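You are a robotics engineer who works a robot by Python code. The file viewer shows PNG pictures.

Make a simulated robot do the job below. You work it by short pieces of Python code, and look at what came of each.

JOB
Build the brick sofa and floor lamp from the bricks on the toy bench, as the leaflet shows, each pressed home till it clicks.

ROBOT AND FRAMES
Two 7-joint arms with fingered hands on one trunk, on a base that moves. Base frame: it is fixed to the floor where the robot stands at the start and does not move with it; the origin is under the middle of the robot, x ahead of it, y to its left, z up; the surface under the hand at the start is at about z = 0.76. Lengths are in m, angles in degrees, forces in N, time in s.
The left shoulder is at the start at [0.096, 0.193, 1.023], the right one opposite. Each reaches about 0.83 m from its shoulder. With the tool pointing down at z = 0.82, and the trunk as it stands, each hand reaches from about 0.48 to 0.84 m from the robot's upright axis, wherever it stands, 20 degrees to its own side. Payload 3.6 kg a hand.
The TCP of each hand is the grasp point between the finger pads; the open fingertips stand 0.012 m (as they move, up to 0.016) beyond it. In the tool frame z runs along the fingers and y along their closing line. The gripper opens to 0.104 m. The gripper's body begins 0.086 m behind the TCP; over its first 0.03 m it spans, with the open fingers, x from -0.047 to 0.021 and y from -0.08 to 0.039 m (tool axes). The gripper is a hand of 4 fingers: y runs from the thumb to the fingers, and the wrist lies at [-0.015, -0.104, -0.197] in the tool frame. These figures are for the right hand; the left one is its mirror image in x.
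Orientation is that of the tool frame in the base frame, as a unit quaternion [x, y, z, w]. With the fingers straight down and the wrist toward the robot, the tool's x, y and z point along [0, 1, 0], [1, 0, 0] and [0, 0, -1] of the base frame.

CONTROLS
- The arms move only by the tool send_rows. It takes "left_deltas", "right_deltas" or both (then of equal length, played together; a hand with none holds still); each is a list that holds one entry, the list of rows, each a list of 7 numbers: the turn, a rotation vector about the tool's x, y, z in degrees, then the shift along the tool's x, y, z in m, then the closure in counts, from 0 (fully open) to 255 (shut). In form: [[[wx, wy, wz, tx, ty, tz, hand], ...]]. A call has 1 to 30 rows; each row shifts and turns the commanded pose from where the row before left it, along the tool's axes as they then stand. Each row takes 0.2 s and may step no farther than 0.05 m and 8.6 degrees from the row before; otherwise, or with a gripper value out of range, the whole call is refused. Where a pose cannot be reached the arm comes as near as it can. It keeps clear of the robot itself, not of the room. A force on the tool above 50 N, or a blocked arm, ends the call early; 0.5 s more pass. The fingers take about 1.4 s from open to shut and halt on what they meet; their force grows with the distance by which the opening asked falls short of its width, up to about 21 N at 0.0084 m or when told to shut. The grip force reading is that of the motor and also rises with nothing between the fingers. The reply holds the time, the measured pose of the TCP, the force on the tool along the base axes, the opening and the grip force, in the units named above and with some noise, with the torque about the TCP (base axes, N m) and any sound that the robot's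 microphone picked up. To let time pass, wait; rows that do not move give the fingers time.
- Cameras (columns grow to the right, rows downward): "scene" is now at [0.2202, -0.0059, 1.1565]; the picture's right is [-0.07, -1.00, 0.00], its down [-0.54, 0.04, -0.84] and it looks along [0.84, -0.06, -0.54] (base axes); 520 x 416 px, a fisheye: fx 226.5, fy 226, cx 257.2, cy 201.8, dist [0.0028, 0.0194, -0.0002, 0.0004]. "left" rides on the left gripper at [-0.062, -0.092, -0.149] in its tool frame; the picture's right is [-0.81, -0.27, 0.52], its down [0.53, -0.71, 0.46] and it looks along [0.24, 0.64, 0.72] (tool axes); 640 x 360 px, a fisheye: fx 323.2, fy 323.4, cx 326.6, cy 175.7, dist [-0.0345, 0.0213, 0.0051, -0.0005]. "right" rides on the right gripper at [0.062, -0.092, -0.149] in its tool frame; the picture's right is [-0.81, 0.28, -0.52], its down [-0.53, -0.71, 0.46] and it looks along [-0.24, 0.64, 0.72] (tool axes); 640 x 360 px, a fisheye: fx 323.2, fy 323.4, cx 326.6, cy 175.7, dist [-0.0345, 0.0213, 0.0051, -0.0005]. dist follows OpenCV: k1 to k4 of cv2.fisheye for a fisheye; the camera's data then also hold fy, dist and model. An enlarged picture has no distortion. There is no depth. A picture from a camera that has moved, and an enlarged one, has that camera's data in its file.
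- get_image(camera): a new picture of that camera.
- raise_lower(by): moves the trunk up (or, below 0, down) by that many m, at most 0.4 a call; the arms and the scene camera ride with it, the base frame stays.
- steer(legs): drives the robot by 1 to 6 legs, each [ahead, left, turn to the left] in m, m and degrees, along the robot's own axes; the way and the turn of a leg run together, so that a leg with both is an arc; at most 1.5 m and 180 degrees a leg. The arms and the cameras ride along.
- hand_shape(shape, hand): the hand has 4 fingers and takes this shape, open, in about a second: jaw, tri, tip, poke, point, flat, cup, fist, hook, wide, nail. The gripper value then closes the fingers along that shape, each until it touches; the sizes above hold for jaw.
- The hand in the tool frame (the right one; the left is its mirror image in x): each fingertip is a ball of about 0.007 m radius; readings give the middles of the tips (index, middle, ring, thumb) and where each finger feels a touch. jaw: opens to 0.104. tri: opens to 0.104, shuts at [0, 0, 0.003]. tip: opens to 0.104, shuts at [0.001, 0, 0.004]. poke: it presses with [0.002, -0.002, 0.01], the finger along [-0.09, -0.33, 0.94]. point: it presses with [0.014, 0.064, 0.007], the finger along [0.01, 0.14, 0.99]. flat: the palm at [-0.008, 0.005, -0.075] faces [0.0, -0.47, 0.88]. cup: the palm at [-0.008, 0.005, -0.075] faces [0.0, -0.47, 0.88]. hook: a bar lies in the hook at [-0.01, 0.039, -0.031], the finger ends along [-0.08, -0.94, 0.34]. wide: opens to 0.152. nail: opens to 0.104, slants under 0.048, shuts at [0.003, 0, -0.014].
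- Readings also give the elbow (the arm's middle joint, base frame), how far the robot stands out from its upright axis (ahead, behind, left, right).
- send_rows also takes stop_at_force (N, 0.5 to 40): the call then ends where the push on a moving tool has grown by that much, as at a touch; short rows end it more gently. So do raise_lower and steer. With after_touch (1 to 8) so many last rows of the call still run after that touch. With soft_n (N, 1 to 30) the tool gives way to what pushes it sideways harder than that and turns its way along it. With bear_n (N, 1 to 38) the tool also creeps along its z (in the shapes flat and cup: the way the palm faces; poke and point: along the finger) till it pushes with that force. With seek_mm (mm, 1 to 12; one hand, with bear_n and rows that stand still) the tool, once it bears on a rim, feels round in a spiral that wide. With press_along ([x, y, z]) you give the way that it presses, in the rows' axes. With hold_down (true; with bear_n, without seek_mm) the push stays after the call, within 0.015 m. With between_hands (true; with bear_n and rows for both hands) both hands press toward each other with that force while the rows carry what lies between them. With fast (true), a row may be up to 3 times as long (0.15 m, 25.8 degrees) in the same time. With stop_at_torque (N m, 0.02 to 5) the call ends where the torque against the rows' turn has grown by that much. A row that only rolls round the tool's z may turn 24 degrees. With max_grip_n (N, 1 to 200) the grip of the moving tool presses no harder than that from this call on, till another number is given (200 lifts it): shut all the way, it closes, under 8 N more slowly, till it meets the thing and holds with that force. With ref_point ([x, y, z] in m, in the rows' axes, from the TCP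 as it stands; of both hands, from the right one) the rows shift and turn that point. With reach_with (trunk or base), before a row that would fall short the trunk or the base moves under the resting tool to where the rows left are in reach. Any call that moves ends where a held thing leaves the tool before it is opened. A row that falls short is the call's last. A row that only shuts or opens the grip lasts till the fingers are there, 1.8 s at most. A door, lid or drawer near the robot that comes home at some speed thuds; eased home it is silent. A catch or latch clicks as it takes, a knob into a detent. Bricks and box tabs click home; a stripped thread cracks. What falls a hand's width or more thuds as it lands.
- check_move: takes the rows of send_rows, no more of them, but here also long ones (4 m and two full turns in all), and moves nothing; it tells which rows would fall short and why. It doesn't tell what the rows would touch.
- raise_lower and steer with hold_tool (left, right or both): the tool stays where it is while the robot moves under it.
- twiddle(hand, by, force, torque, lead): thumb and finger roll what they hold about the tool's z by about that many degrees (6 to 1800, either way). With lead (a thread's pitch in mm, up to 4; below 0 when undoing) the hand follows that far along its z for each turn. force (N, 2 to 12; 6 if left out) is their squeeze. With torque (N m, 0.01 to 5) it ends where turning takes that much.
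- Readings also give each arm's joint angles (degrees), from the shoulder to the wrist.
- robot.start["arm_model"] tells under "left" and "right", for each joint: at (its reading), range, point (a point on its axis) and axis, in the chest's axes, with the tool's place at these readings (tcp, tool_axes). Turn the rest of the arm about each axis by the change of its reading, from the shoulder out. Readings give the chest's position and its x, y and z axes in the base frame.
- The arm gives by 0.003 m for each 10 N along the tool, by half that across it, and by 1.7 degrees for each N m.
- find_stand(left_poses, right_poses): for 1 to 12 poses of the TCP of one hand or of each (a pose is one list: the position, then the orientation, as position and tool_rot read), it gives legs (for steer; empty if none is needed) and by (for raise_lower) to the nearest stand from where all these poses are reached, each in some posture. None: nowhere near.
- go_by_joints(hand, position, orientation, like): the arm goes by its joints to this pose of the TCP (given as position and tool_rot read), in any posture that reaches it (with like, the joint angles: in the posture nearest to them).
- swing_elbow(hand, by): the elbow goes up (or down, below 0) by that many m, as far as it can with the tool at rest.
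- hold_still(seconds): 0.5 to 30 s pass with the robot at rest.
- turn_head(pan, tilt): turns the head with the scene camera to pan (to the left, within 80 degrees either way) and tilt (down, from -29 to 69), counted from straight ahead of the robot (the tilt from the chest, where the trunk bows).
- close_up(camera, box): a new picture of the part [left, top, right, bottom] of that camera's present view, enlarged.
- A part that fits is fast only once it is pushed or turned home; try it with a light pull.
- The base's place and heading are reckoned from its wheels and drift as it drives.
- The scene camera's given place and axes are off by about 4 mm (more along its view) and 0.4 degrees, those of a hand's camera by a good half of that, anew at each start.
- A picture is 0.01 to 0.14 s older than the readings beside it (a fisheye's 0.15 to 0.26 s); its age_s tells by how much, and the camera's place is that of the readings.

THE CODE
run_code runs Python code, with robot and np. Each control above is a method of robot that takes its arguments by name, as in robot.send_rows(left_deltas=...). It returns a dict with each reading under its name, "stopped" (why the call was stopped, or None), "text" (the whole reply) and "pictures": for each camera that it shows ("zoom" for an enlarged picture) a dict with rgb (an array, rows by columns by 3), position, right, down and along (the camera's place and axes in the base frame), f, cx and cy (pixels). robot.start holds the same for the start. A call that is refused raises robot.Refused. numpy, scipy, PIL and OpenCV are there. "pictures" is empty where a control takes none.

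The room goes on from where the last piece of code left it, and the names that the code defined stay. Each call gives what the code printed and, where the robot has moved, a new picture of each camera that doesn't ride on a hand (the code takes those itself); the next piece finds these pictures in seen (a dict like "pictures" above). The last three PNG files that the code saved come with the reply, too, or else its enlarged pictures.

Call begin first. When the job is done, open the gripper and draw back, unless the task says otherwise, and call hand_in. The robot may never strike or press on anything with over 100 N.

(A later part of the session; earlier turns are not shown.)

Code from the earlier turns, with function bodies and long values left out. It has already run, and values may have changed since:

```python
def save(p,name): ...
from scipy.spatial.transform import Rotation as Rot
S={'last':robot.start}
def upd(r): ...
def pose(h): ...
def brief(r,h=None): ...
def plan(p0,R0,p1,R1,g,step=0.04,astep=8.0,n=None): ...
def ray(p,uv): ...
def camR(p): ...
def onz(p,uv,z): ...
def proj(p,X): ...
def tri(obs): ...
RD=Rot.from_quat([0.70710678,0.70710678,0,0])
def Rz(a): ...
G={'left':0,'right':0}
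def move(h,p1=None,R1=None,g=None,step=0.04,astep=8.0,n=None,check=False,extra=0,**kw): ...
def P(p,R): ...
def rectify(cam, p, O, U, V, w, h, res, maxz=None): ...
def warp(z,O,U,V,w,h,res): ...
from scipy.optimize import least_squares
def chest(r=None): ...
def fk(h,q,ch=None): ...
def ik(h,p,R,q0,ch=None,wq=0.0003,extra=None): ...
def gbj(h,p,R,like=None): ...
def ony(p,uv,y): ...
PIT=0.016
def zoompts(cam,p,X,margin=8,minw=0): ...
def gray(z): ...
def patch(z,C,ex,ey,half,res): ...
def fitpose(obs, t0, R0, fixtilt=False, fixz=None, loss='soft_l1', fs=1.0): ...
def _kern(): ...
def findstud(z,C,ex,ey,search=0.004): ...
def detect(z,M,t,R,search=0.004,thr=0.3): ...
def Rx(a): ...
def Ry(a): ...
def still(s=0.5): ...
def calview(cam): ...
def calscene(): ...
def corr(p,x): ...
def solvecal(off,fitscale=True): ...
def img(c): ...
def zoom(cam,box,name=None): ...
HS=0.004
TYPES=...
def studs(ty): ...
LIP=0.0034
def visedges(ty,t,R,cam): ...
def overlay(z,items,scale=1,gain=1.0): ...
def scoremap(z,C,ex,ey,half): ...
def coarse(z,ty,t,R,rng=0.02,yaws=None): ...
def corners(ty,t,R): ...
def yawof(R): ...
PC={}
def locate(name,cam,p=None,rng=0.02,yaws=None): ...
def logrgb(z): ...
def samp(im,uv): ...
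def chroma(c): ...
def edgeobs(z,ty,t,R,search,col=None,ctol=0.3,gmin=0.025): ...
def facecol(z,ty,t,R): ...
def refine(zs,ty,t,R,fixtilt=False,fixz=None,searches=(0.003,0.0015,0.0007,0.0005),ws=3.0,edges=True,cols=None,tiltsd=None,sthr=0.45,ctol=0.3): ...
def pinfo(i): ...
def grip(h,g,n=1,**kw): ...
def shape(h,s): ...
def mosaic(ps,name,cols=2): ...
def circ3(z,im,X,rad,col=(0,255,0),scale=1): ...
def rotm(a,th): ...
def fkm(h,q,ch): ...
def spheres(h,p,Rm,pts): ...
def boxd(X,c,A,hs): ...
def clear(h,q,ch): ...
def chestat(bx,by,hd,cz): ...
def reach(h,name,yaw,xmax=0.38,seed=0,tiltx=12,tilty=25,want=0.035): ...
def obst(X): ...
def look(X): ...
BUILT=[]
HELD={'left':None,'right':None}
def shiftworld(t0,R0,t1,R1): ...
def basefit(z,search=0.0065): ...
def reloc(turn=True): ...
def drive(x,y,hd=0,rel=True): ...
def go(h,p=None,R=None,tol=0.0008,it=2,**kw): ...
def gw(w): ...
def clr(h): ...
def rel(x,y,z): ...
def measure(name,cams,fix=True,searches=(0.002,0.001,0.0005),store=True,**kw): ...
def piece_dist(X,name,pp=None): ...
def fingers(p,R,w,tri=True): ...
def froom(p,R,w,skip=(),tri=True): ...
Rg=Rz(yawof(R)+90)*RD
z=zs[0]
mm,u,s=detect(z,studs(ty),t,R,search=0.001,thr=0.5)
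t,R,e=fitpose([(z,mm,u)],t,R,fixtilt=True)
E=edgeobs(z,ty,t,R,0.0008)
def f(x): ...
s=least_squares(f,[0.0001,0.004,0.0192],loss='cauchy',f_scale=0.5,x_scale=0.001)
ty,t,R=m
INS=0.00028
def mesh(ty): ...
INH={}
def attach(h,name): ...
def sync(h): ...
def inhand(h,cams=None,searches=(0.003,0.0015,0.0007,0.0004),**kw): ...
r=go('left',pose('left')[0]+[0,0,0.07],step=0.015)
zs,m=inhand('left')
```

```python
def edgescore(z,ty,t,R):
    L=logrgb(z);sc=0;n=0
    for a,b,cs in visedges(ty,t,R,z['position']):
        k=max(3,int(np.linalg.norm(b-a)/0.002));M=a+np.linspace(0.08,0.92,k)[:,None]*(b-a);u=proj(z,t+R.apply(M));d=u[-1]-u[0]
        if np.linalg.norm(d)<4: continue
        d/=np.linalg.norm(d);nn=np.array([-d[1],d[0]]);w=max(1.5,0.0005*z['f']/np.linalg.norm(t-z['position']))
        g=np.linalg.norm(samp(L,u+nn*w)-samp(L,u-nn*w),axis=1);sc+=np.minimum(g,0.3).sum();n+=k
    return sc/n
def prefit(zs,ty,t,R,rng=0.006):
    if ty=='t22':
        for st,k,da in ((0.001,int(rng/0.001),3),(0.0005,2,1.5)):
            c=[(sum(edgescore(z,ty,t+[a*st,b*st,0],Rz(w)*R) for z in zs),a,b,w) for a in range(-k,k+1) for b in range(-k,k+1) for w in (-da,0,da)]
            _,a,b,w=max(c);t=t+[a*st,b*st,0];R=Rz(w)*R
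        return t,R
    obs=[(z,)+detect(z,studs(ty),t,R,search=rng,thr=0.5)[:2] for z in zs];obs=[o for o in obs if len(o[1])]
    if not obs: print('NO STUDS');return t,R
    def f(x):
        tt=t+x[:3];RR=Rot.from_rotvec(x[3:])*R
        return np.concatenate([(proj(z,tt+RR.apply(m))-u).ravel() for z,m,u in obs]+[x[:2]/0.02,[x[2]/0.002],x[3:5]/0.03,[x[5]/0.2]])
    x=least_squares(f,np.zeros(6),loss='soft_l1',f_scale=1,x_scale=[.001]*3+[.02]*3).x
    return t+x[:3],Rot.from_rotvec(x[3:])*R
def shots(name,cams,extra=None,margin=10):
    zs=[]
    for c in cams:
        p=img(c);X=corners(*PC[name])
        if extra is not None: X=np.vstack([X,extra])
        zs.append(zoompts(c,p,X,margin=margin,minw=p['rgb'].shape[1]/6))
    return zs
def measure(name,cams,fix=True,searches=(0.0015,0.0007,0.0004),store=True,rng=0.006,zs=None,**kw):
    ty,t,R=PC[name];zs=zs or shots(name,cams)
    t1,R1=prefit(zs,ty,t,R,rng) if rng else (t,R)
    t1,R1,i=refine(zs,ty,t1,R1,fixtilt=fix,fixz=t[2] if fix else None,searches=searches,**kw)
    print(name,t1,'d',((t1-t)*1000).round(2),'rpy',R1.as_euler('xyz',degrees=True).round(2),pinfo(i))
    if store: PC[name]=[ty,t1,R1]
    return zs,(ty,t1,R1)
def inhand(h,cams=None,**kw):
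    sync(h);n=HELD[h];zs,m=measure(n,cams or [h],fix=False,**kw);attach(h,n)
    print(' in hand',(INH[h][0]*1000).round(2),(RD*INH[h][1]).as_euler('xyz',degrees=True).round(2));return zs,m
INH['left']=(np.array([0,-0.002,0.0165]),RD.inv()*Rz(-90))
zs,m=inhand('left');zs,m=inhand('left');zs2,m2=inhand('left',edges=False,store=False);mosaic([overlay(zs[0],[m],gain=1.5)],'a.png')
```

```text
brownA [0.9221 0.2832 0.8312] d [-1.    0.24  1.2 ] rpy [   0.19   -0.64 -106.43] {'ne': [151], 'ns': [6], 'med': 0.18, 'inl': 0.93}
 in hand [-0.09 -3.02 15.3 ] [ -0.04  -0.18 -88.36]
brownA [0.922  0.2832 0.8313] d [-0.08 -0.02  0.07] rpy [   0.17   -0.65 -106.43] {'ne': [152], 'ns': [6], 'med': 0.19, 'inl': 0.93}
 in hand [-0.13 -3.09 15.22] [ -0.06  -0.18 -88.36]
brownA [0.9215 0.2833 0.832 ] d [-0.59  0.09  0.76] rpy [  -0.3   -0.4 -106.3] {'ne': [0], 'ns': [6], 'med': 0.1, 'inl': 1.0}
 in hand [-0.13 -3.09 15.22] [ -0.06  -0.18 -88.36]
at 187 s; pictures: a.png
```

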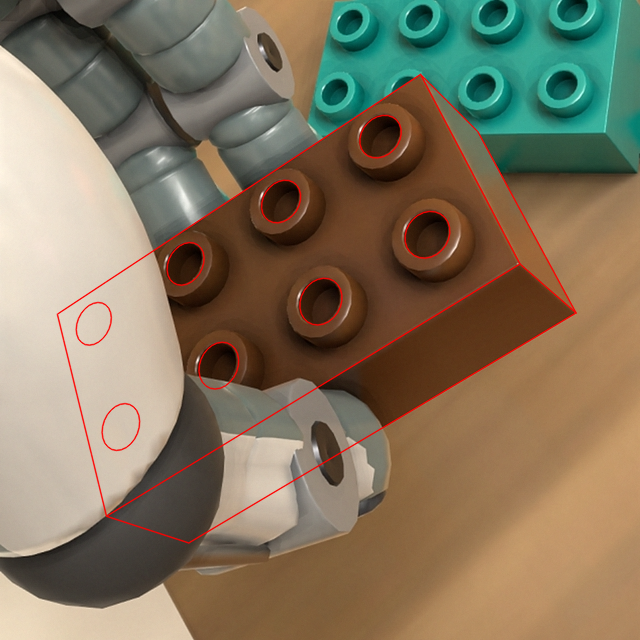

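```python
TG={'brownA':(0.5,2.5,0.0064,90),'brownB':(6.5,2.5,0.0064,90),'plateA':(3.5,1.5,0.0256,0),'plateB':(3.5,3.5,0.0256,0),'tan':(3.5,1.5,0.032,0),
'orange':(2.5,1.5,0.0384,0),'pink':(4.5,1.5,0.0384,0),'tealC':(1.5,3.5,0.032,0),'tealA':(5.5,3.5,0.032,0),'t22A':(0.5,1.5,0.032,0),'t22B':(6.5,1.5,0.032,0),
'tealB':(3.5,3.5,0.0512,0),'tslA':(0.5,3.5,0.0512,180),'tslB':(6.5,3.5,0.0512,0),'black':(11.5,2.5,0.0064,0),'white1':(11.5,2.5,0.0256,0),'white2':(11.5,2.5,0.0448,0),
'yplate':(11.5,2.5,0.064,0),'yslA':(10.5,2.5,0.0704,180),'yslB':(12.5,2.5,0.0704,0)}
SYM={'b24':180,'p28':180,'p24':180,'b22':90,'t22':90,'s22':360}
def target(name,near=None):
    i,j,z,yw=TG[name];_,t,R=PC['base'];tt=t+R.apply([(i-6.5)*PIT,(j-2.5)*PIT,z]);s=SYM[PC[name][0]]
    y0=yawof(R)+yw;near=yawof(PC[name][2]) if near is None else near
    return tt,Rz(y0+s*np.round((near-y0)/s))
def syncbuilt():
    for n in BUILT: PC[n][1],PC[n][2]=target(n)
def hidden(X,cam,names):
    hid=np.zeros(len(X),bool)
    for n in names:
        ty,t,R=PC[n];nx,ny,H=TYPES[ty];Rm=R.as_matrix();o=(X-t)@Rm;d=(cam-X)@Rm;d[abs(d)<1e-9]=1e-9
        lo=np.array([-nx*PIT/2-0.002,-ny*PIT/2-0.002,0]);hi=np.array([nx*PIT/2+0.002,ny*PIT/2+0.002,H])
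        t1=(lo-o)/d;t2=(hi-o)/d;a=np.minimum(t1,t2).max(1);b=np.maximum(t1,t2).min(1);hid|=(b>np.maximum(a,0))
    return hid
def refstuds(cam,built=True):
    ns=['base']+(BUILT if built else []);X=np.vstack([PC[n][1]+PC[n][2].apply(studs(PC[n][0])) for n in ns if PC[n][0]!='t22'])
    return X[~hidden(X,cam,BUILT+[n for n in HELD.values() if n])]
def basefit(z,search=0.006):
    ty,t,R=PC['base'];M=R.inv().apply(refstuds(z['position'],False)-t)
    m,u,s=detect(z,M,t,R,search=search,thr=0.6)
    if len(m)<6: return None
    t,R,e=fitpose([(z,m,u)],t,R,fs=0.15,fixtilt=True,loss='cauchy',fixz=t[2])
    m,u,s=detect(z,M,t,R,search=0.0012,thr=0.6);t,R,e=fitpose([(z,m,u)],t,R,fs=0.15,loss='cauchy',fixtilt=True,fixz=t[2])
    return t,R,len(m),float(np.median(abs(e)))
def register(z,built=False):
    X=refstuds(z['position'],built);I=Rot.identity();x=np.zeros(6)
    for se in (0.004,0.001):
        m,u,s=detect(corr(z,x),X,np.zeros(3),I,search=se,thr=0.6)
        if len(m)<4: return None,len(m),0
        f=lambda x: np.concatenate([(proj(corr(z,x),m)-u).ravel()/0.1,x[:3]/0.001,x[3:]/np.radians(0.15)])
        s=least_squares(f,x,loss='soft_l1' if se>0.002 else 'cauchy',f_scale=2,x_scale=[.001]*3+[.003]*3);x=s.x
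    return x,len(m),float(np.median(abs(s.fun[:-6]))*0.1)
def views(name,cams,upbase=True):
    zs=[];tt,_=target(name)
    for c in cams:
        p=img(c);H,W=p['rgb'].shape[:2];X=refstuds(p['position'],False)
        if c!='scene':
            uv=proj(p,X);X=X[(uv[:,0]>0)&(uv[:,0]<W)&(uv[:,1]>0)&(uv[:,1]<H)&((uv[:,0]>300) if c=='left' else (uv[:,0]<350))]
        x=None
        if len(X)>3:
            zb=zoompts(c,p,X,margin=8,minw=W/6)
            if c=='scene' and upbase:
                b=basefit(zb)
                if b is not None:
                    d=(b[0]-PC['base'][1])*1000;dy=yawof(b[1])-yawof(PC['base'][2])
                    if np.linalg.norm(d)>0.7 or abs(dy)>0.2: print(' base moved',d.round(2),round(dy,2),b[2:])
                    PC['base'][1],PC['base'][2]=b[0],b[1];syncbuilt()
            x,n,e=register(zb)
        if x is None: print(' ',c,'NOT registered');continue
        if e>0.15 or n<10: print(' ',c,'reg',n,round(e,2),(x[:3]*1000).round(1))
        zs.append(corr(zoompts(c,p,corners(*PC[name]),margin=10,minw=W/6),x))
    return zs
def err(name):
    ty,t,R=PC[name];tt,Rt=target(name);B=PC['base'][2]
    return (t-tt),np.degrees((R*Rt.inv()).as_rotvec())
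def check(name,h=None,cams=None,show='a.png',rng=0.004,gain=1.4,**kw):
    if h: sync(h)
    zs=views(name,cams or (['scene',h] if h else ['scene']))
    ty,t,R=PC[name];t1,R1=prefit(zs,ty,t,R,rng) if rng else (t,R)
    t1,R1,i=refine(zs,ty,t1,R1,searches=(0.0012,0.0006,0.0004),**kw);PC[name]=[ty,t1,R1]
    if h: attach(h,name)
    d,a=err(name);print(name,'off target mm',(d*1000).round(2),'deg',a.round(2),pinfo(i))
    if show: mosaic([overlay(z,[(ty,)+target(name)+((0,255,0),),PC[name]],gain=gain) for z in zs],show,3)
    return d,a,zs
def toolfor(h,t,R):
    Rt=R*INH[h][1].inv();return t-Rt.apply(INH[h][0]),Rt
r=move('left',[0.76,0.27,0.87],Rz(-60)*RD,step=0.03);drive(0.12,0.08,0);sync('left');z=reloc()
tt,Rt=target('brownA',near=-180);p,R=toolfor('left',tt+[0,0,0.02],Rt)
r=go('left',p+[0,0,0.04],R,step=0.03,it=0);r=go('left',p,R,step=0.015);print(r['left_joint angles'])
d,a,zs=check('brownA','left')
```

```text
base [0.1277, 0.081, 0.5] None
reloc [0.0615 0.2701 0.    ] 0.02 84 0.04
[61.2, 42.7, -37.8, 101.8, 82.9, -80.2, -56.3]
brownA off target mm [-2.79  0.24 19.8 ] deg [ 0.45 -0.58  1.22] {'ne': [195, 175], 'ns': [8, 6], 'med': 0.48, 'inl': 0.8}
at 197 s; pictures: scene, a.png
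```

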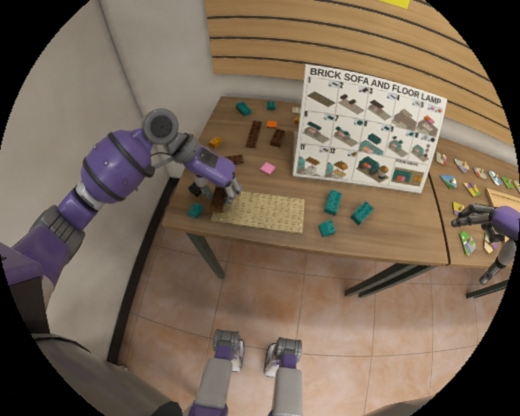

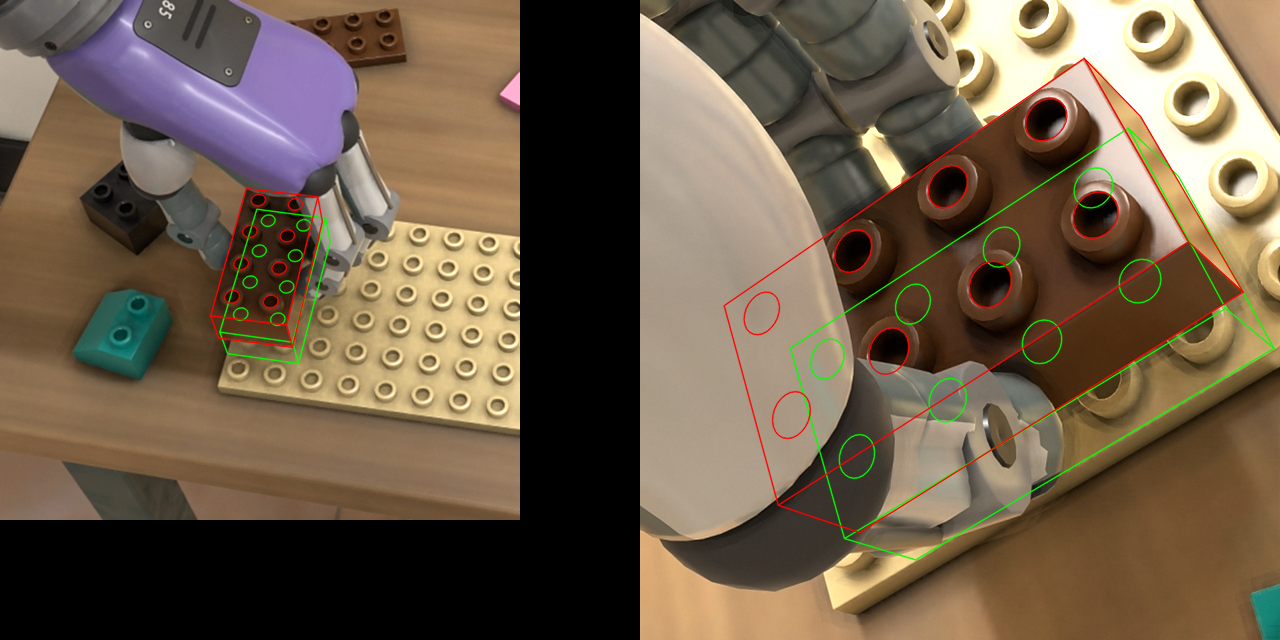

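```python
def shift(h,d,rv=(0,0,0),about=None,n=None,step=0.008,extra=0,g=None,**kw):
    p,R=pose(h);dR=Rot.from_rotvec(np.radians(rv));c=p if about is None else about
    return move(h,c+dR.apply(p-c)+np.array(d),dR*R,g=g,step=step,astep=3,n=n,extra=extra,**kw)
def align(h,hover=0.006,tol=0.0003,atol=0.4,it=5,level=True,bias=(0,0,0),**kw):
    n=HELD[h]
    for k in range(it+1):
        d,a,zs=check(n,h,**kw);d=d-[0,0,hover]-np.array(bias)
        if not level: a[:2]=0
        if (np.linalg.norm(d[:2])<tol and abs(d[2])<0.0008 and abs(a[2])<atol and np.linalg.norm(a[:2])<1.0) or k==it: break
        if np.linalg.norm(d[:2])>0.008 or np.linalg.norm(a)>10: print('TOO FAR, stop');break
        r=shift(h,-d,-a,about=PC[n][1]);still()
        if r['stopped']: break
    return d,a
align('left');print(S['last']['left_position'],S['last']['left_mean force'])
```

```text
brownA off target mm [-2.77  0.23 19.9 ] deg [ 0.41 -0.59  1.23] {'ne': [191, 174], 'ns': [8, 6], 'med': 0.45, 'inl': 0.81}
brownA off target mm [0.18 1.02 6.44] deg [ 0.   -0.01 -0.04] {'ne': [199, 170], 'ns': [7, 6], 'med': 0.49, 'inl': 0.78}
brownA off target mm [ 0.81 -0.13  5.4 ] deg [ 0.21 -0.09 -1.28] {'ne': [189, 172], 'ns': [7, 6], 'med': 0.43, 'inl': 0.85}
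brownA off target mm [-0.72  0.3   6.35] deg [-0.02  0.51 -0.31] {'ne': [191, 170], 'ns': [7, 6], 'med': 0.49, 'inl': 0.79}
brownA off target mm [-0.16 -0.71  6.55] deg [ 0.26 -0.08  0.2 ] {'ne': [197, 171], 'ns': [7, 6], 'med': 0.5, 'inl': 0.79}
brownA off target mm [-0.15 -0.13  5.4 ] deg [-0.55 -0.05  0.16] {'ne': [196, 170], 'ns': [7, 6], 'med': 0.46, 'inl': 0.79}
[0.5757, 0.2197, 0.7883] [-0.25, -0.14, -0.17]
at 203 s; pictures: scene, a.png
```

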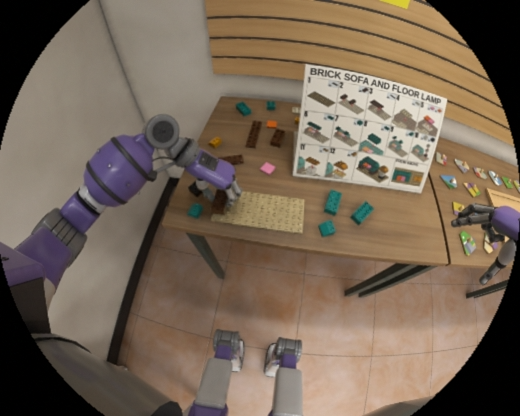

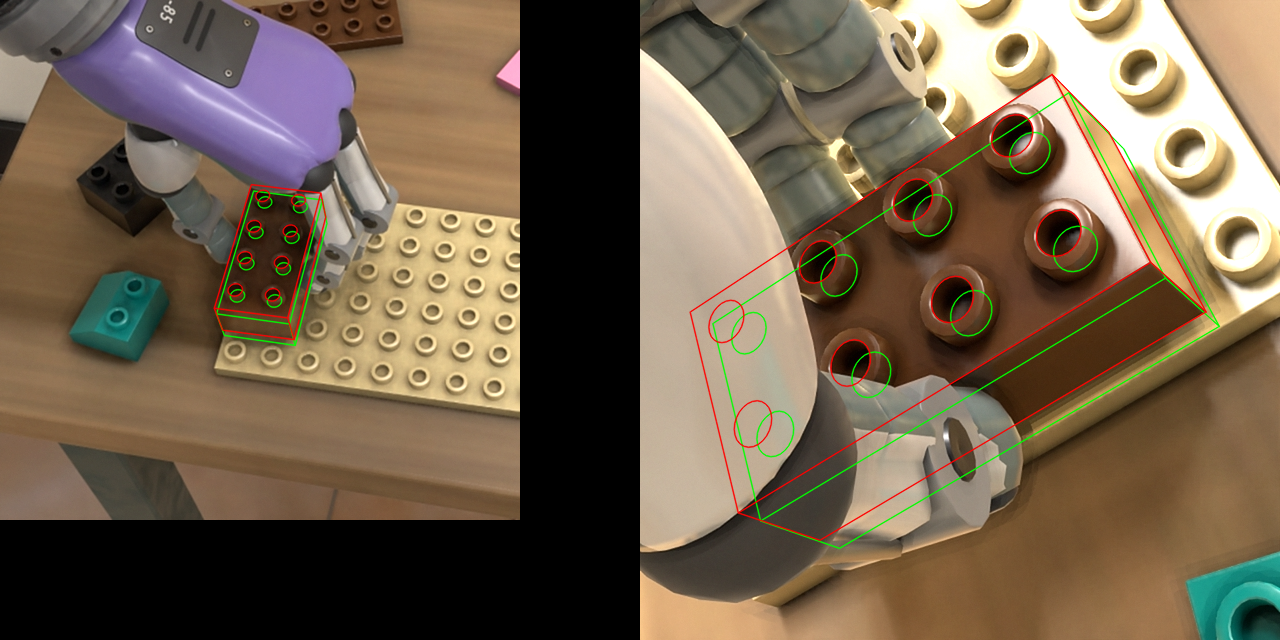

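```python
def extra_text(r):
    skip=('clock','left_','right_','trunk','robot x','stands out','chest','head pan','left joints','right joints')
    return [l for l in r['text'].split('\n') if not l.startswith(skip)]
def bear(h,f,n=6,**kw):
    p0=pose(h)[0];r=upd(robot.send_rows(**{h+'_deltas':[[[0,0,0,0,0,0,G[h]]]*n]},bear_n=f,**kw))
    print('bear',f,'moved',((pose(h)[0]-p0)*1000).round(1),'F',r.get(h+'_mean force',r[h+'_contact_force']),r[h+'_contact_force'],'T',r[h+'_wrist_torque'],r['stopped'],extra_text(r));return r
r=bear('left',3);d,a,zs=check('brownA','left')
```

```text
bear 3 moved [-0.3 -0.8 -2.8] F [-0.28, 0.09, 1.89] [-0.2, 0.8, 3.7] T [0.02, -0.01, 0.0] None []
brownA off target mm [0.05 0.06 3.2 ] deg [-0.42  0.07  0.05] {'ne': [197, 171], 'ns': [7, 6], 'med': 0.34, 'inl': 0.83}
at 204 s; pictures: scene, a.png
```

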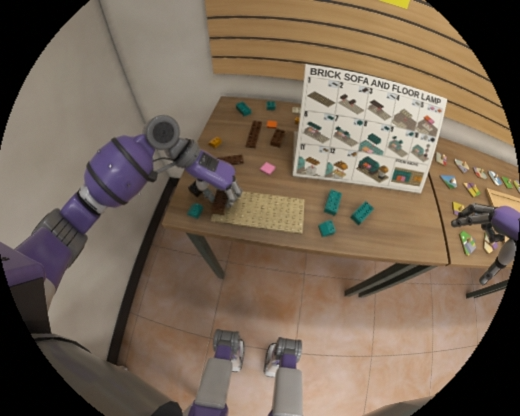

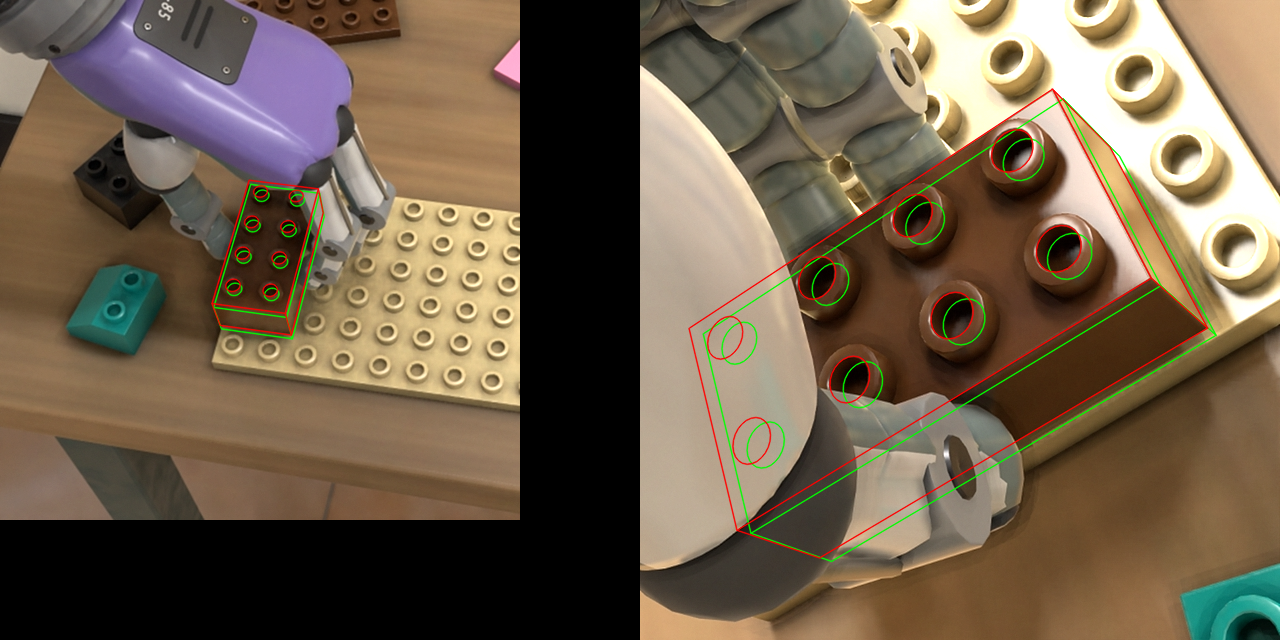

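```python
for f in (8,14,20):
    r=bear('left',f);d,a,zs=check('brownA','left')
    if d[2]<0.0005: break
print(r['text'])
```

```text
bear 8 moved [ 0.4 -0.4  0.2] F [-1.25, 0.84, 6.78] [-1.8, 0.8, 6.3] T [0.08, 0.02, 0.01] None []
brownA off target mm [0.06 0.03 3.03] deg [-0.36  0.09  0.06] {'ne': [193, 169], 'ns': [7, 6], 'med': 0.38, 'inl': 0.83}
bear 14 moved [ 0.3 -0.9 -0.4] F [-2.04, 1.85, 12.4] [-2.3, 2.6, 13.6] T [0.11, 0.01, 0.0] None []
brownA off target mm [0.07 0.14 2.93] deg [-0.37  0.27  0.07] {'ne': [194, 169], 'ns': [7, 6], 'med': 0.45, 'inl': 0.79}
bear 20 moved [ 0.5  0.7 -3.4] F [-2.05, 2.17, 17.64] [-2.5, 3.6, 19.3] T [0.14, 0.05, -0.02] None []
brownA off target mm [-0.    0.15  1.72] deg [0.04 2.65 0.14] {'ne': [203, 171], 'ns': [7, 6], 'med': 0.47, 'inl': 0.8}
clock: 208.6
left_position: [0.5766, 0.2183, 0.7819]
left_tool_rot: [1.0, -0.021, 0.001, 0.007]
left_contact_force: [-2.5, 3.6, 19.3]
left_mean force: [-2.05, 2.17, 17.64]
left_wrist_torque: [0.14, 0.05, -0.02]
left_grip_width: 0.0234
left_grasp_force: 21.3
left_shape: tri
left_fingertips: [[-0.0079, 0.0177, 0.0046], [0.0095, 0.0173, 0.0041], [0.0245, -0.0039, -0.0663], [-0.0013, -0.024, 0.0031]]
left_touch: [[-0.0092, 0.014, 0.004], [0.0092, 0.0126, 0.0036], -, [-0.0001, -0.0191, 0.0026]]
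left_joint angles: [59.7, 41.5, -37.9, 98.2, 82.7, -78.1, -59.7]
left_elbow: [0.3424, 0.466, 0.9547]
right_position: [0.4228, -0.2788, 0.9715]
right_tool_rot: [0.575, 0.818, -0.001, 0.002]
right_contact_force: [0.8, 0.8, -0.1]
right_mean force: [0.31, -0.12, 0.01]
right_wrist_torque: [0.01, -0.02, -0.01]
right_grip_width: 0.102
right_grasp_force: 0.0
right_shape: tri
right_fingertips: [[0.0077, 0.0577, 0.0032], [-0.0092, 0.059, 0.0036], [-0.0244, -0.007, -0.0548], [-0.0005, -0.0598, 0.0022]]
right_joint angles: [92.9, 127.3, -72.4, 141.8, 100.3, -38.6, -5.8]
right_elbow: [0.0545, -0.3771, 1.2364]
left joints allow a turn about the tool's z of: [140.0, -180.0]
trunk travel left (down, up): [-0.388, 0.148]
robot x, y, heading: [0.1272, 0.0811, 0.5]
stands out: [0.518, 0.262, 0.465, 0.524]
chest position: [0.1816, 0.0807, 1.1649]
chest axes: [[0.8738, 0.0007, -0.4863], [-0.0007, 1.0, 0.0001], [0.4863, 0.0003, 0.8738]]
head pan, tilt: [8.1, 58.8]
at 209 s; pictures: scene, a.png
```

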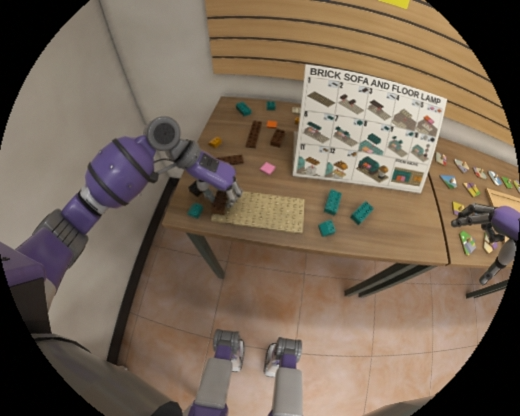

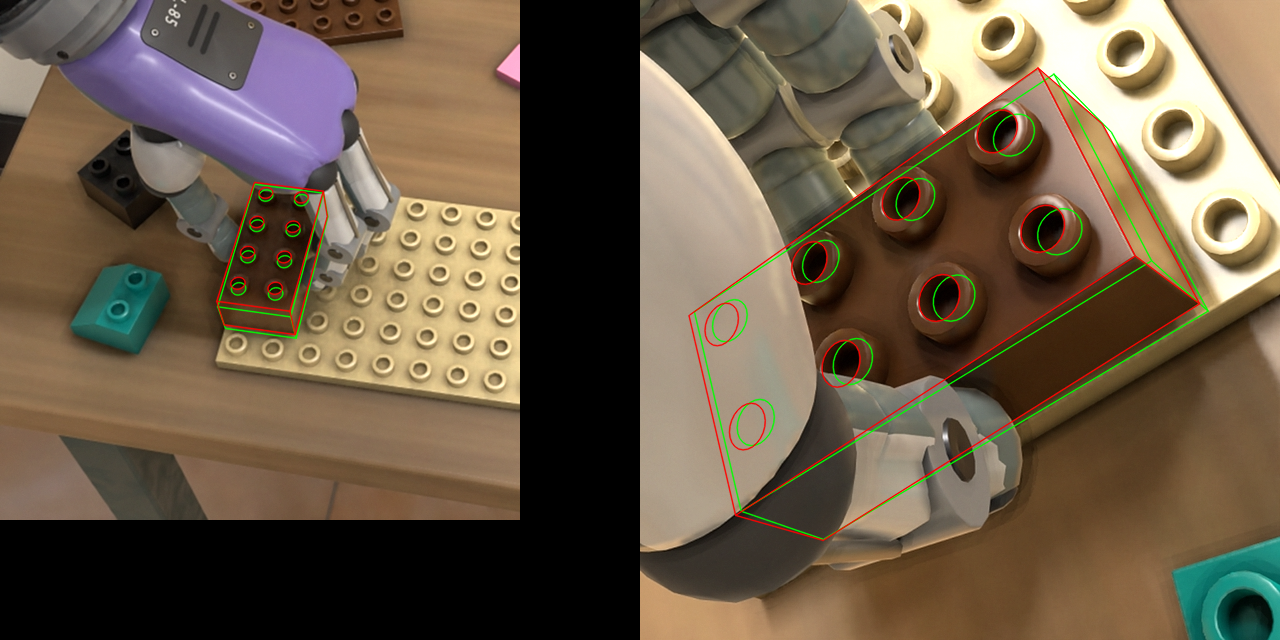

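```python
r=bear('left',28,n=8);d,a,zs=check('brownA','left');print(r['left_fingertips'],r['left_touch'],[k for k in r if 'sound' in k or 'hear' in k])
```

```text
bear 28 moved [ 0.1 -0.5 -0.5] F [-3.87, 2.34, 26.24] [-4.2, 3.1, 28.2] T [-0.04, 0.13, -0.04] None []
brownA off target mm [0.03 0.06 0.55] deg [0.01 1.11 0.1 ] {'ne': [194, 159], 'ns': [6, 6], 'med': 0.33, 'inl': 0.8}
[[-0.0081, 0.0172, 0.0033], [0.0095, 0.0173, 0.0041], [0.0245, -0.0039, -0.0663], [-0.0009, -0.0241, 0.003]] [[-0.0092, 0.0149, 0.0071], [0.0089, 0.0115, 0.0045], None, [0.0007, -0.0188, 0.0035]] []
at 210 s; pictures: scene, a.png
```

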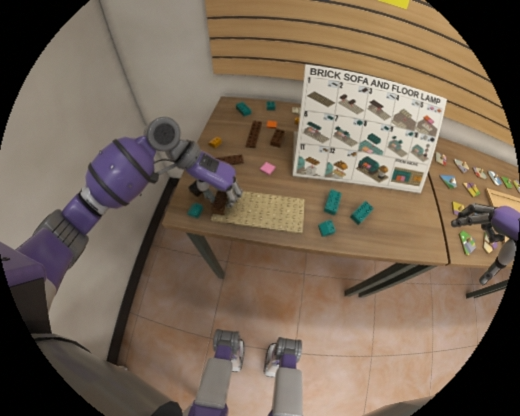

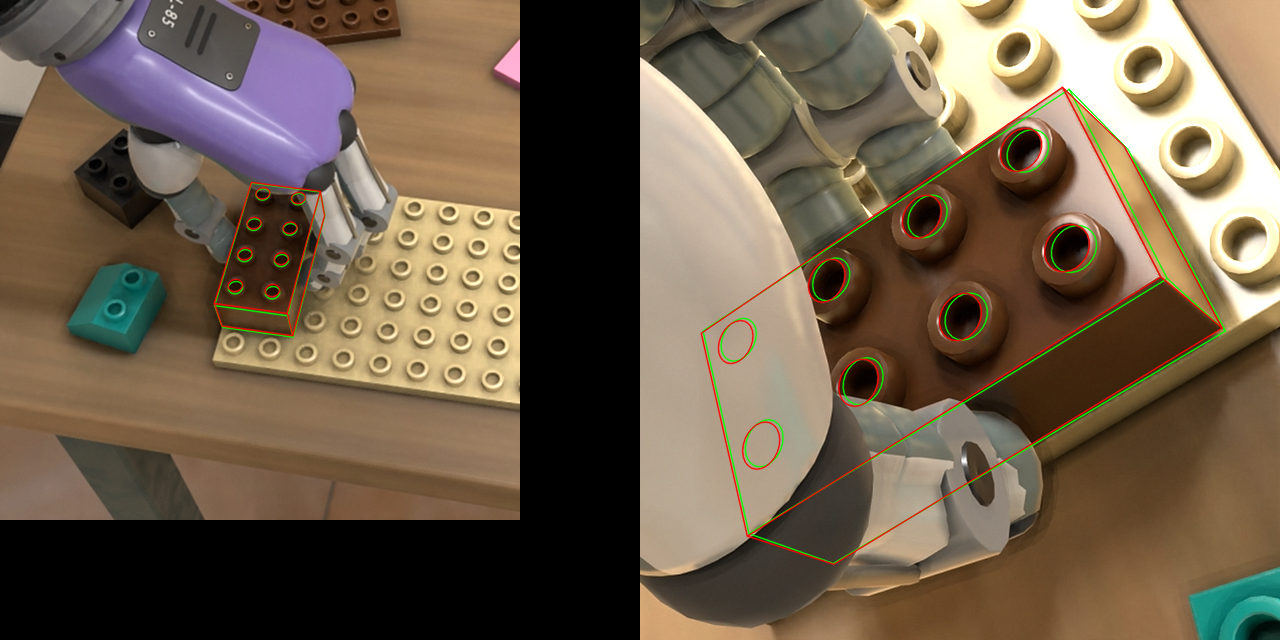

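```python
r=bear('left',35,n=8);d,a,zs=check('brownA','left');print(r['text'][-600:]);print(r.keys())
```

```text
bear 35 moved [-0.5  0.  -0.5] F [-4.55, 2.44, 33.94] [-5.3, 3.1, 34.4] T [-0.11, 0.2, -0.01] None []
brownA off target mm [0.05 0.05 0.51] deg [-0.01  0.99  0.1 ] {'ne': [189, 160], 'ns': [6, 6], 'med': 0.31, 'inl': 0.79}
ht_shape: tri
right_fingertips: [[0.0077, 0.0577, 0.0032], [-0.0092, 0.059, 0.0036], [-0.0244, -0.007, -0.0548], [-0.0005, -0.0598, 0.0022]]
right_joint angles: [92.9, 127.3, -72.4, 141.8, 100.3, -38.6, -5.8]
right_elbow: [0.0545, -0.3771, 1.2364]
left joints allow a turn about the tool's z of: [140.0, -180.0]
trunk travel left (down, up): [-0.388, 0.148]
robot x, y, heading: [0.1272, 0.0811, 0.5]
stands out: [0.518, 0.263, 0.464, 0.524]
chest position: [0.1806, 0.0811, 1.1649]
chest axes: [[0.8742, 0.0008, -0.4856], [-0.0007, 1.0, 0.0003], [0.4856, 0.0001, 0.8742]]
head pan, tilt: [8.1, 58.8]
dict_keys(['stopped', 'text', 'clock', 'left_position', 'left_tool_rot', 'left_contact_force', 'left_mean force', 'left_wrist_torque', 'left_grip_width', 'left_grasp_force', 'left_shape', 'left_fingertips', 'left_touch', 'left_joint angles', 'left_elbow', 'right_position', 'right_tool_rot', 'right_contact_force', 'right_mean force', 'right_wrist_torque', 'right_grip_width', 'right_grasp_force', 'right_shape', 'right_fingertips', 'right_joint angles', 'right_elbow', "left joints allow a turn about the tool's z of", 'trunk travel left (down, up)', 'robot x, y, heading', 'stands out', 'chest position', 'chest axes', 'head pan, tilt', 'pictures'])
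at 212 s; pictures: scene, a.png
```

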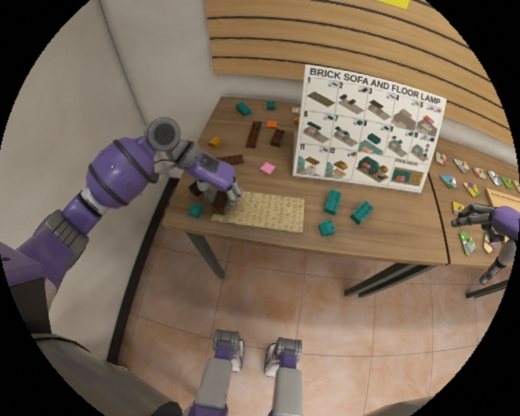

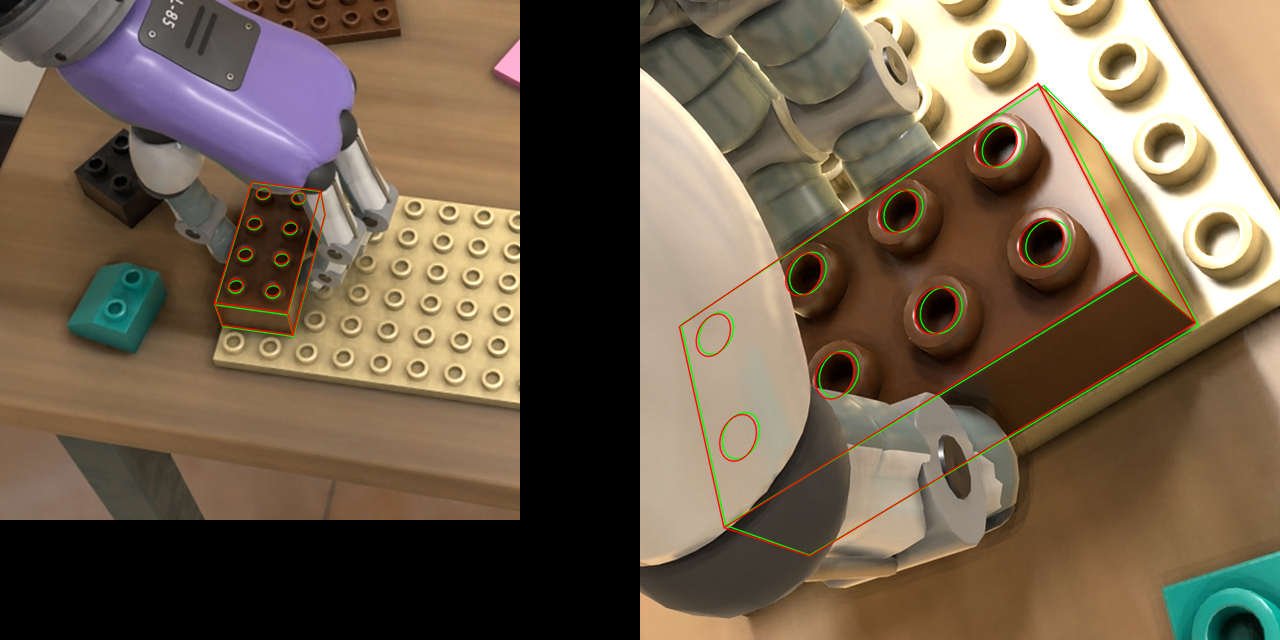

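```python
r=still();print(r['left_mean force'],r['left_position'])
if r['left_mean force'][2]>4: r=bear('left',2,n=8)
r=grip('left',gw(0.046));print(r['left_contact_force'],r['left_grip_width'],r['left_position'],extra_text(r));HELD['left']=None
r=shift('left',[0,0,0.045],step=0.012);still()
d,a,zs=check('brownA',cams=['scene','left'])
r=shape('left','poke');print(r['left_fingertips'],r['left_position'])
```

```text
[-4.46, 2.42, 34.65] [0.5762, 0.2178, 0.7809]
bear 2 moved [0.  0.8 0.7] F [-0.97, -0.36, 6.95] [-0.4, -0.8, 2.5] T [-0.03, -0.01, -0.05] None []
[-0.2, -0.3, -0.4] 0.0483 [0.5764, 0.2177, 0.7809] []
 base moved [ 0.29 -2.12  0.  ] 0.15 (72, 0.025185758052401752)
brownA off target mm [0.03 0.35 0.75] deg [0.7  1.04 0.14] {'ne': [250, 185], 'ns': [8, 7], 'med': 0.45, 'inl': 0.79}
[[-0.0018, 0.0051, 0.005], [0.0089, -0.0025, -0.0431], [0.0247, -0.0072, -0.0492], [-0.013, 0.0015, -0.0372]] [0.5755, 0.2192, 0.8252]
at 219 s; pictures: scene, a.png
```

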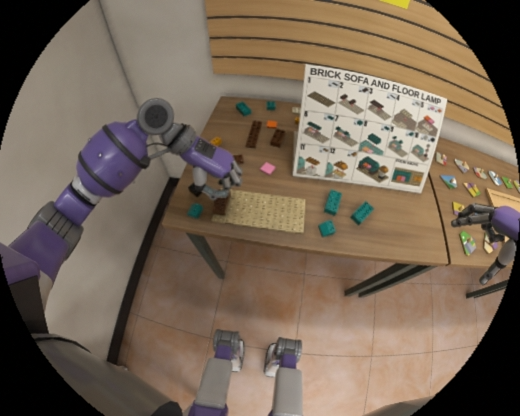

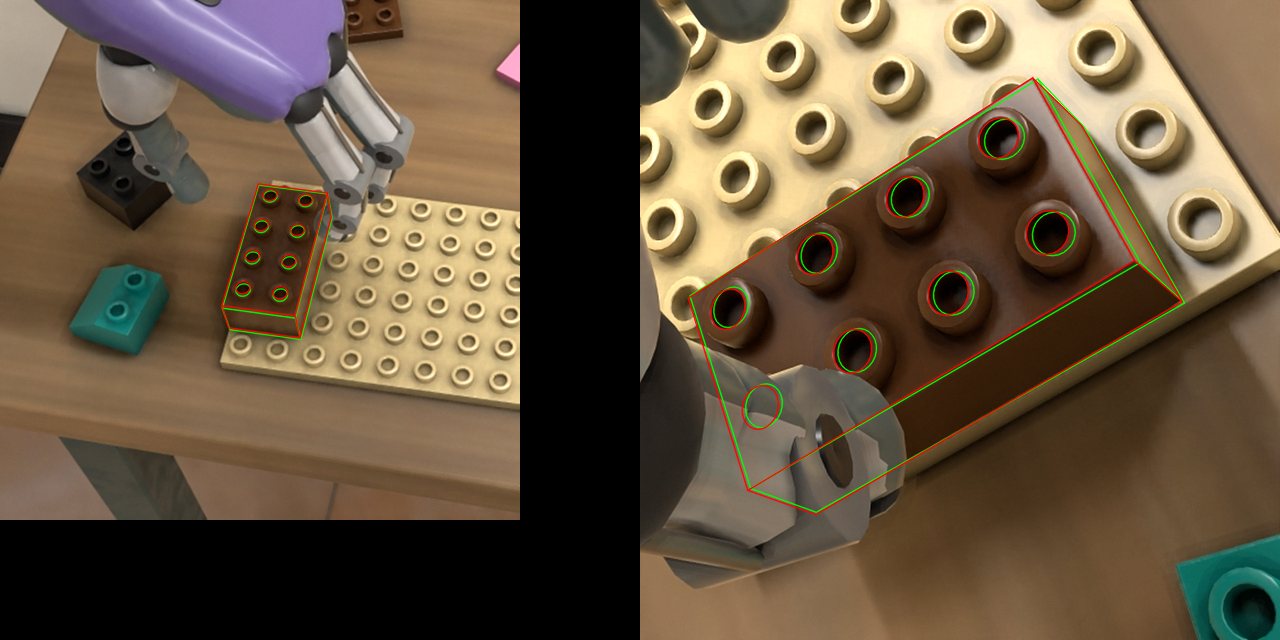

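```python
LOG=[]
def upd(r):
    if 'left_position' in r:
        S['last']=r
        ex=[l for l in extra_text(r) if l.strip()]
        if ex: LOG.append((r['clock'],ex));print('  >>',r['clock'],ex)
    return r
def pokeR(h,yaw):
    f=np.array([0.09 if h=='left' else -0.09,-0.33,0.94]);f/=np.linalg.norm(f);ax=np.cross(f,[0,0,1.])
    return Rz(yaw)*RD*Rot.from_rotvec(ax/np.linalg.norm(ax)*np.arcsin(np.linalg.norm(ax)))
def bear(h,f,n=6,**kw):
    p0,R0=pose(h);kw.setdefault('press_along',[float(x) for x in R0.inv().apply([0,0,-1])])
    r=upd(robot.send_rows(**{h+'_deltas':[[[0,0,0,0,0,0,G[h]]]*n]},bear_n=f,**kw))
    print('bear',f,'moved',((pose(h)[0]-p0)*1000).round(1),'F',r[h+'_contact_force'],'T',r[h+'_wrist_torque'],r['stopped']);return r
def tipw(h,k=0): p,R=pose(h);return p+R.apply(S['last'][h+'_fingertips'][k])
def poke(h,X,yaw,fs=(30,),up=0.025,over=0.012):
    R=pokeR(h,yaw);tip=np.array(S['last'][h+'_fingertips'][0]);p=np.array(X)+[0,0,0.007]-R.apply(tip)
    p0=pose(h)[0]
    if np.linalg.norm((p0-p)[:2])>0.004 or (pose(h)[1].inv()*R).magnitude()>0.05: move(h,[p[0],p[1],max(p0[2],p[2]+up)],R,step=0.03);still()
    go(h,p+[0,0,over],R,step=0.012);go(h,p+[0,0,0.006],R,step=0.012,it=0)
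    bear(h,3,n=10);print('  tip vs point',((tipw(h)-X)*1000).round(1))
    for f in fs:
        r=bear(h,f,n=8);print('  tip vs point',((tipw(h)-X)*1000).round(1),r[h+'_fingertips'][0],r.get(h+'_touch'))
        if r['stopped']: break
    bear(h,2,n=6);shift(h,[0,0,up],step=0.012);return still()
def onpiece(name,x,y=0):
    tt,Rt=target(name);B=PC['base'][2];return tt+B.apply([x,y,TYPES[PC[name][0]][2]])
r=poke('left',onpiece('brownA',0,-0.016),-60,fs=(15,25))
d,a,zs=check('brownA',cams=['scene','left'])
```

```text
bear 3 moved [ 0.8 -1.9 -3.6] F [0.8, -0.9, 2.1] T [0.0, 0.02, -0.01] None
  tip vs point [-3.6  1.7 10.1]
  >> 229.7 ['heard: click']
bear 15 moved [ 0.4  0.2 -4.9] F [-1.1, -1.2, 14.9] T [-0.08, 0.0, -0.03] None
  tip vs point [-3.2  1.9  5.2] [-0.0025, -0.0002, 0.0023] [[-0.0012, 0.0028, 0.0085], None, None, None]
bear 25 moved [-1.1  1.8 -1.3] F [-4.7, 3.5, 23.9] T [-0.17, -0.04, -0.02] None
  tip vs point [-2.6  2.2  3.8] [-0.0018, 0.0017, 0.0031] [[-0.0012, 0.0053, 0.0097], None, None, None]
bear 2 moved [ 0.7 -1.3  0.1] F [0.8, -0.2, 2.2] T [-0.03, 0.01, -0.04] None
 base moved [-0.71  0.62  0.  ] 1.08 (74, 0.023870555383609826)
brownA off target mm [ 0.15  0.24 -0.41] deg [0.16 0.61 0.09] {'ne': [242, 86], 'ns': [6, 4], 'med': 0.19, 'inl': 0.84}
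at 235 s; pictures: scene, a.png
```

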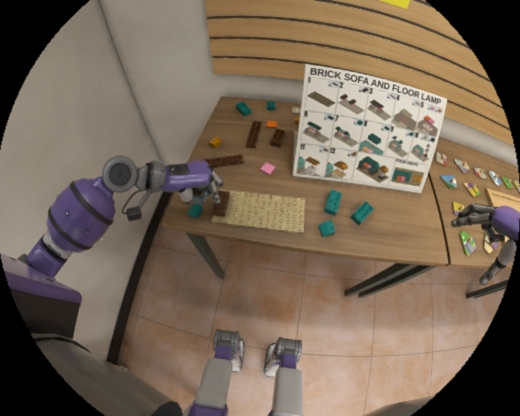

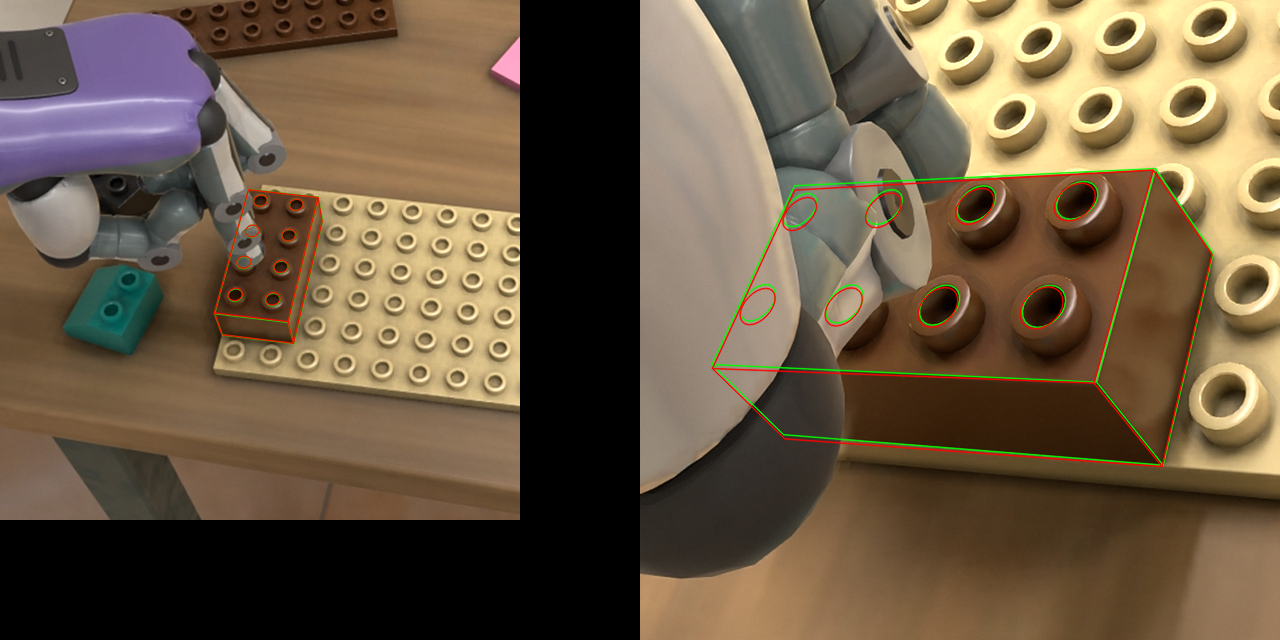

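```python
BUILT.append('brownA');syncbuilt()
def pathclear(h,p1,R1,n=8):
    p0,R0=pose(h);q=np.array(S['last'][h+'_joint angles']);rv=(R0.inv()*R1).as_rotvec();m=np.ones(4);ch=chest();er=0
    for k in range(1,n+1):
        q,e,a,pts=ik(h,p0+(np.array(p1)-p0)*k/n,R0*Rot.from_rotvec(rv*k/n),q);m=np.minimum(m,clear(h,q,ch).min(0));er=max(er,e)
    return m.round(3),round(er,4),q.round(0)
def safego(h,p,R,minc=0.012,**kw):
    c,e,q=pathclear(h,p,R);t=robot.check_move(**{h+'_deltas':[plan(*pose(h),np.array(p,float),R,G[h])[:30]]})['text']
    if c[:3].min()<minc or not t.startswith('every'): raise RuntimeError(f'unsafe {c} {e} {q} {t}')
    r=go(h,p,R,**kw)
    if r['stopped']: raise RuntimeError(r['stopped'])
    return r
def gripyaw(name,near,along=False):
    y=yawof(PC[name][2])+(0 if along else 90);s=90 if PC[name][0] in('b22','t22') else 180
    return y+s*np.round((near-y)/s)
def above(h,name,near,dz,along=False,off=(0,0),w=None,tilt=None,hov=0.045,cams=None,**kw):
    ty,t,R=PC[name];W=(TYPES[ty][0] if along else TYPES[ty][1])*PIT;w=w or W+0.018
    def gp():
        ty,t,R=PC[name];Rg=Rz(gripyaw(name,near,along))*RD*(tilt or Rot.identity());return t+R.apply([off[0],off[1],0])+[0,0,dz],Rg
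    p,Rg=gp();print('room',froom(p,Rg,w))
    safego(h,p+[0,0,hov],Rg,g=gw(w),step=0.03,it=1)
    zs,m=measure(name,cams or [h],store=False,**kw);mosaic([overlay(z,[m],gain=1.4) for z in zs],'a.png')
    if np.linalg.norm(m[1]-t)>0.005: raise RuntimeError('piece not where expected')
    PC[name]=list(m);print(S['last'][h+'_joint angles'],clr(h));return gp()
def grab(h,name,p,Rg,lift=0.06,gn=200,show='b.png'):
    r=go(h,p+[0,0,0.012],Rg,step=0.015,it=1);r=go(h,p,Rg,step=0.006,it=1,stop_at_force=6)
    print('at',((pose(h)[0]-p)*1000).round(1),r[h+'_contact_force'])
    r=grip(h,255,1,max_grip_n=gn);r=still();print('w',r[h+'_grip_width'],r[h+'_grasp_force'],r[h+'_mean force'],r.get(h+'_touch'))
    attach(h,name);INH[h]=(INH[h][0]+[0,-0.0025*min(gn,21)/21,0],INH[h][1])
    shift(h,[0,0,0.012],step=0.006);shift(h,[0,0,lift-0.012],step=0.016);still()
    zs,m=inhand(h);mosaic([overlay(z,[m],gain=1.4) for z in zs],show);return zs
r=move('left',[0.6,0.25,0.88],Rz(-80)*RD);shape('left','tri')
drive(0.27,0.05,0);reloc()
p,Rg=above('left','brownB',-100,0.0185)
```

```text
base [0.2736, 0.0455, -0.1] None
reloc [-0.3416  0.2784  0.    ] 0.06 72 0.05
room {'brownB': 9.0, 'plateB': 23.1, 'orange': 43.4}
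brownB [0.836  0.1036 0.7606] d [2.53 1.41 0.  ] rpy [  0.     0.   -11.29] {'ne': [205], 'ns': [7], 'med': 0.47, 'inl': 0.64}
[83.9, 18.7, -45.1, 63.1, 81.5, -87.3, -72.0] [0.042 0.077 0.145 0.069]
at 243 s; pictures: scene, a.png
```

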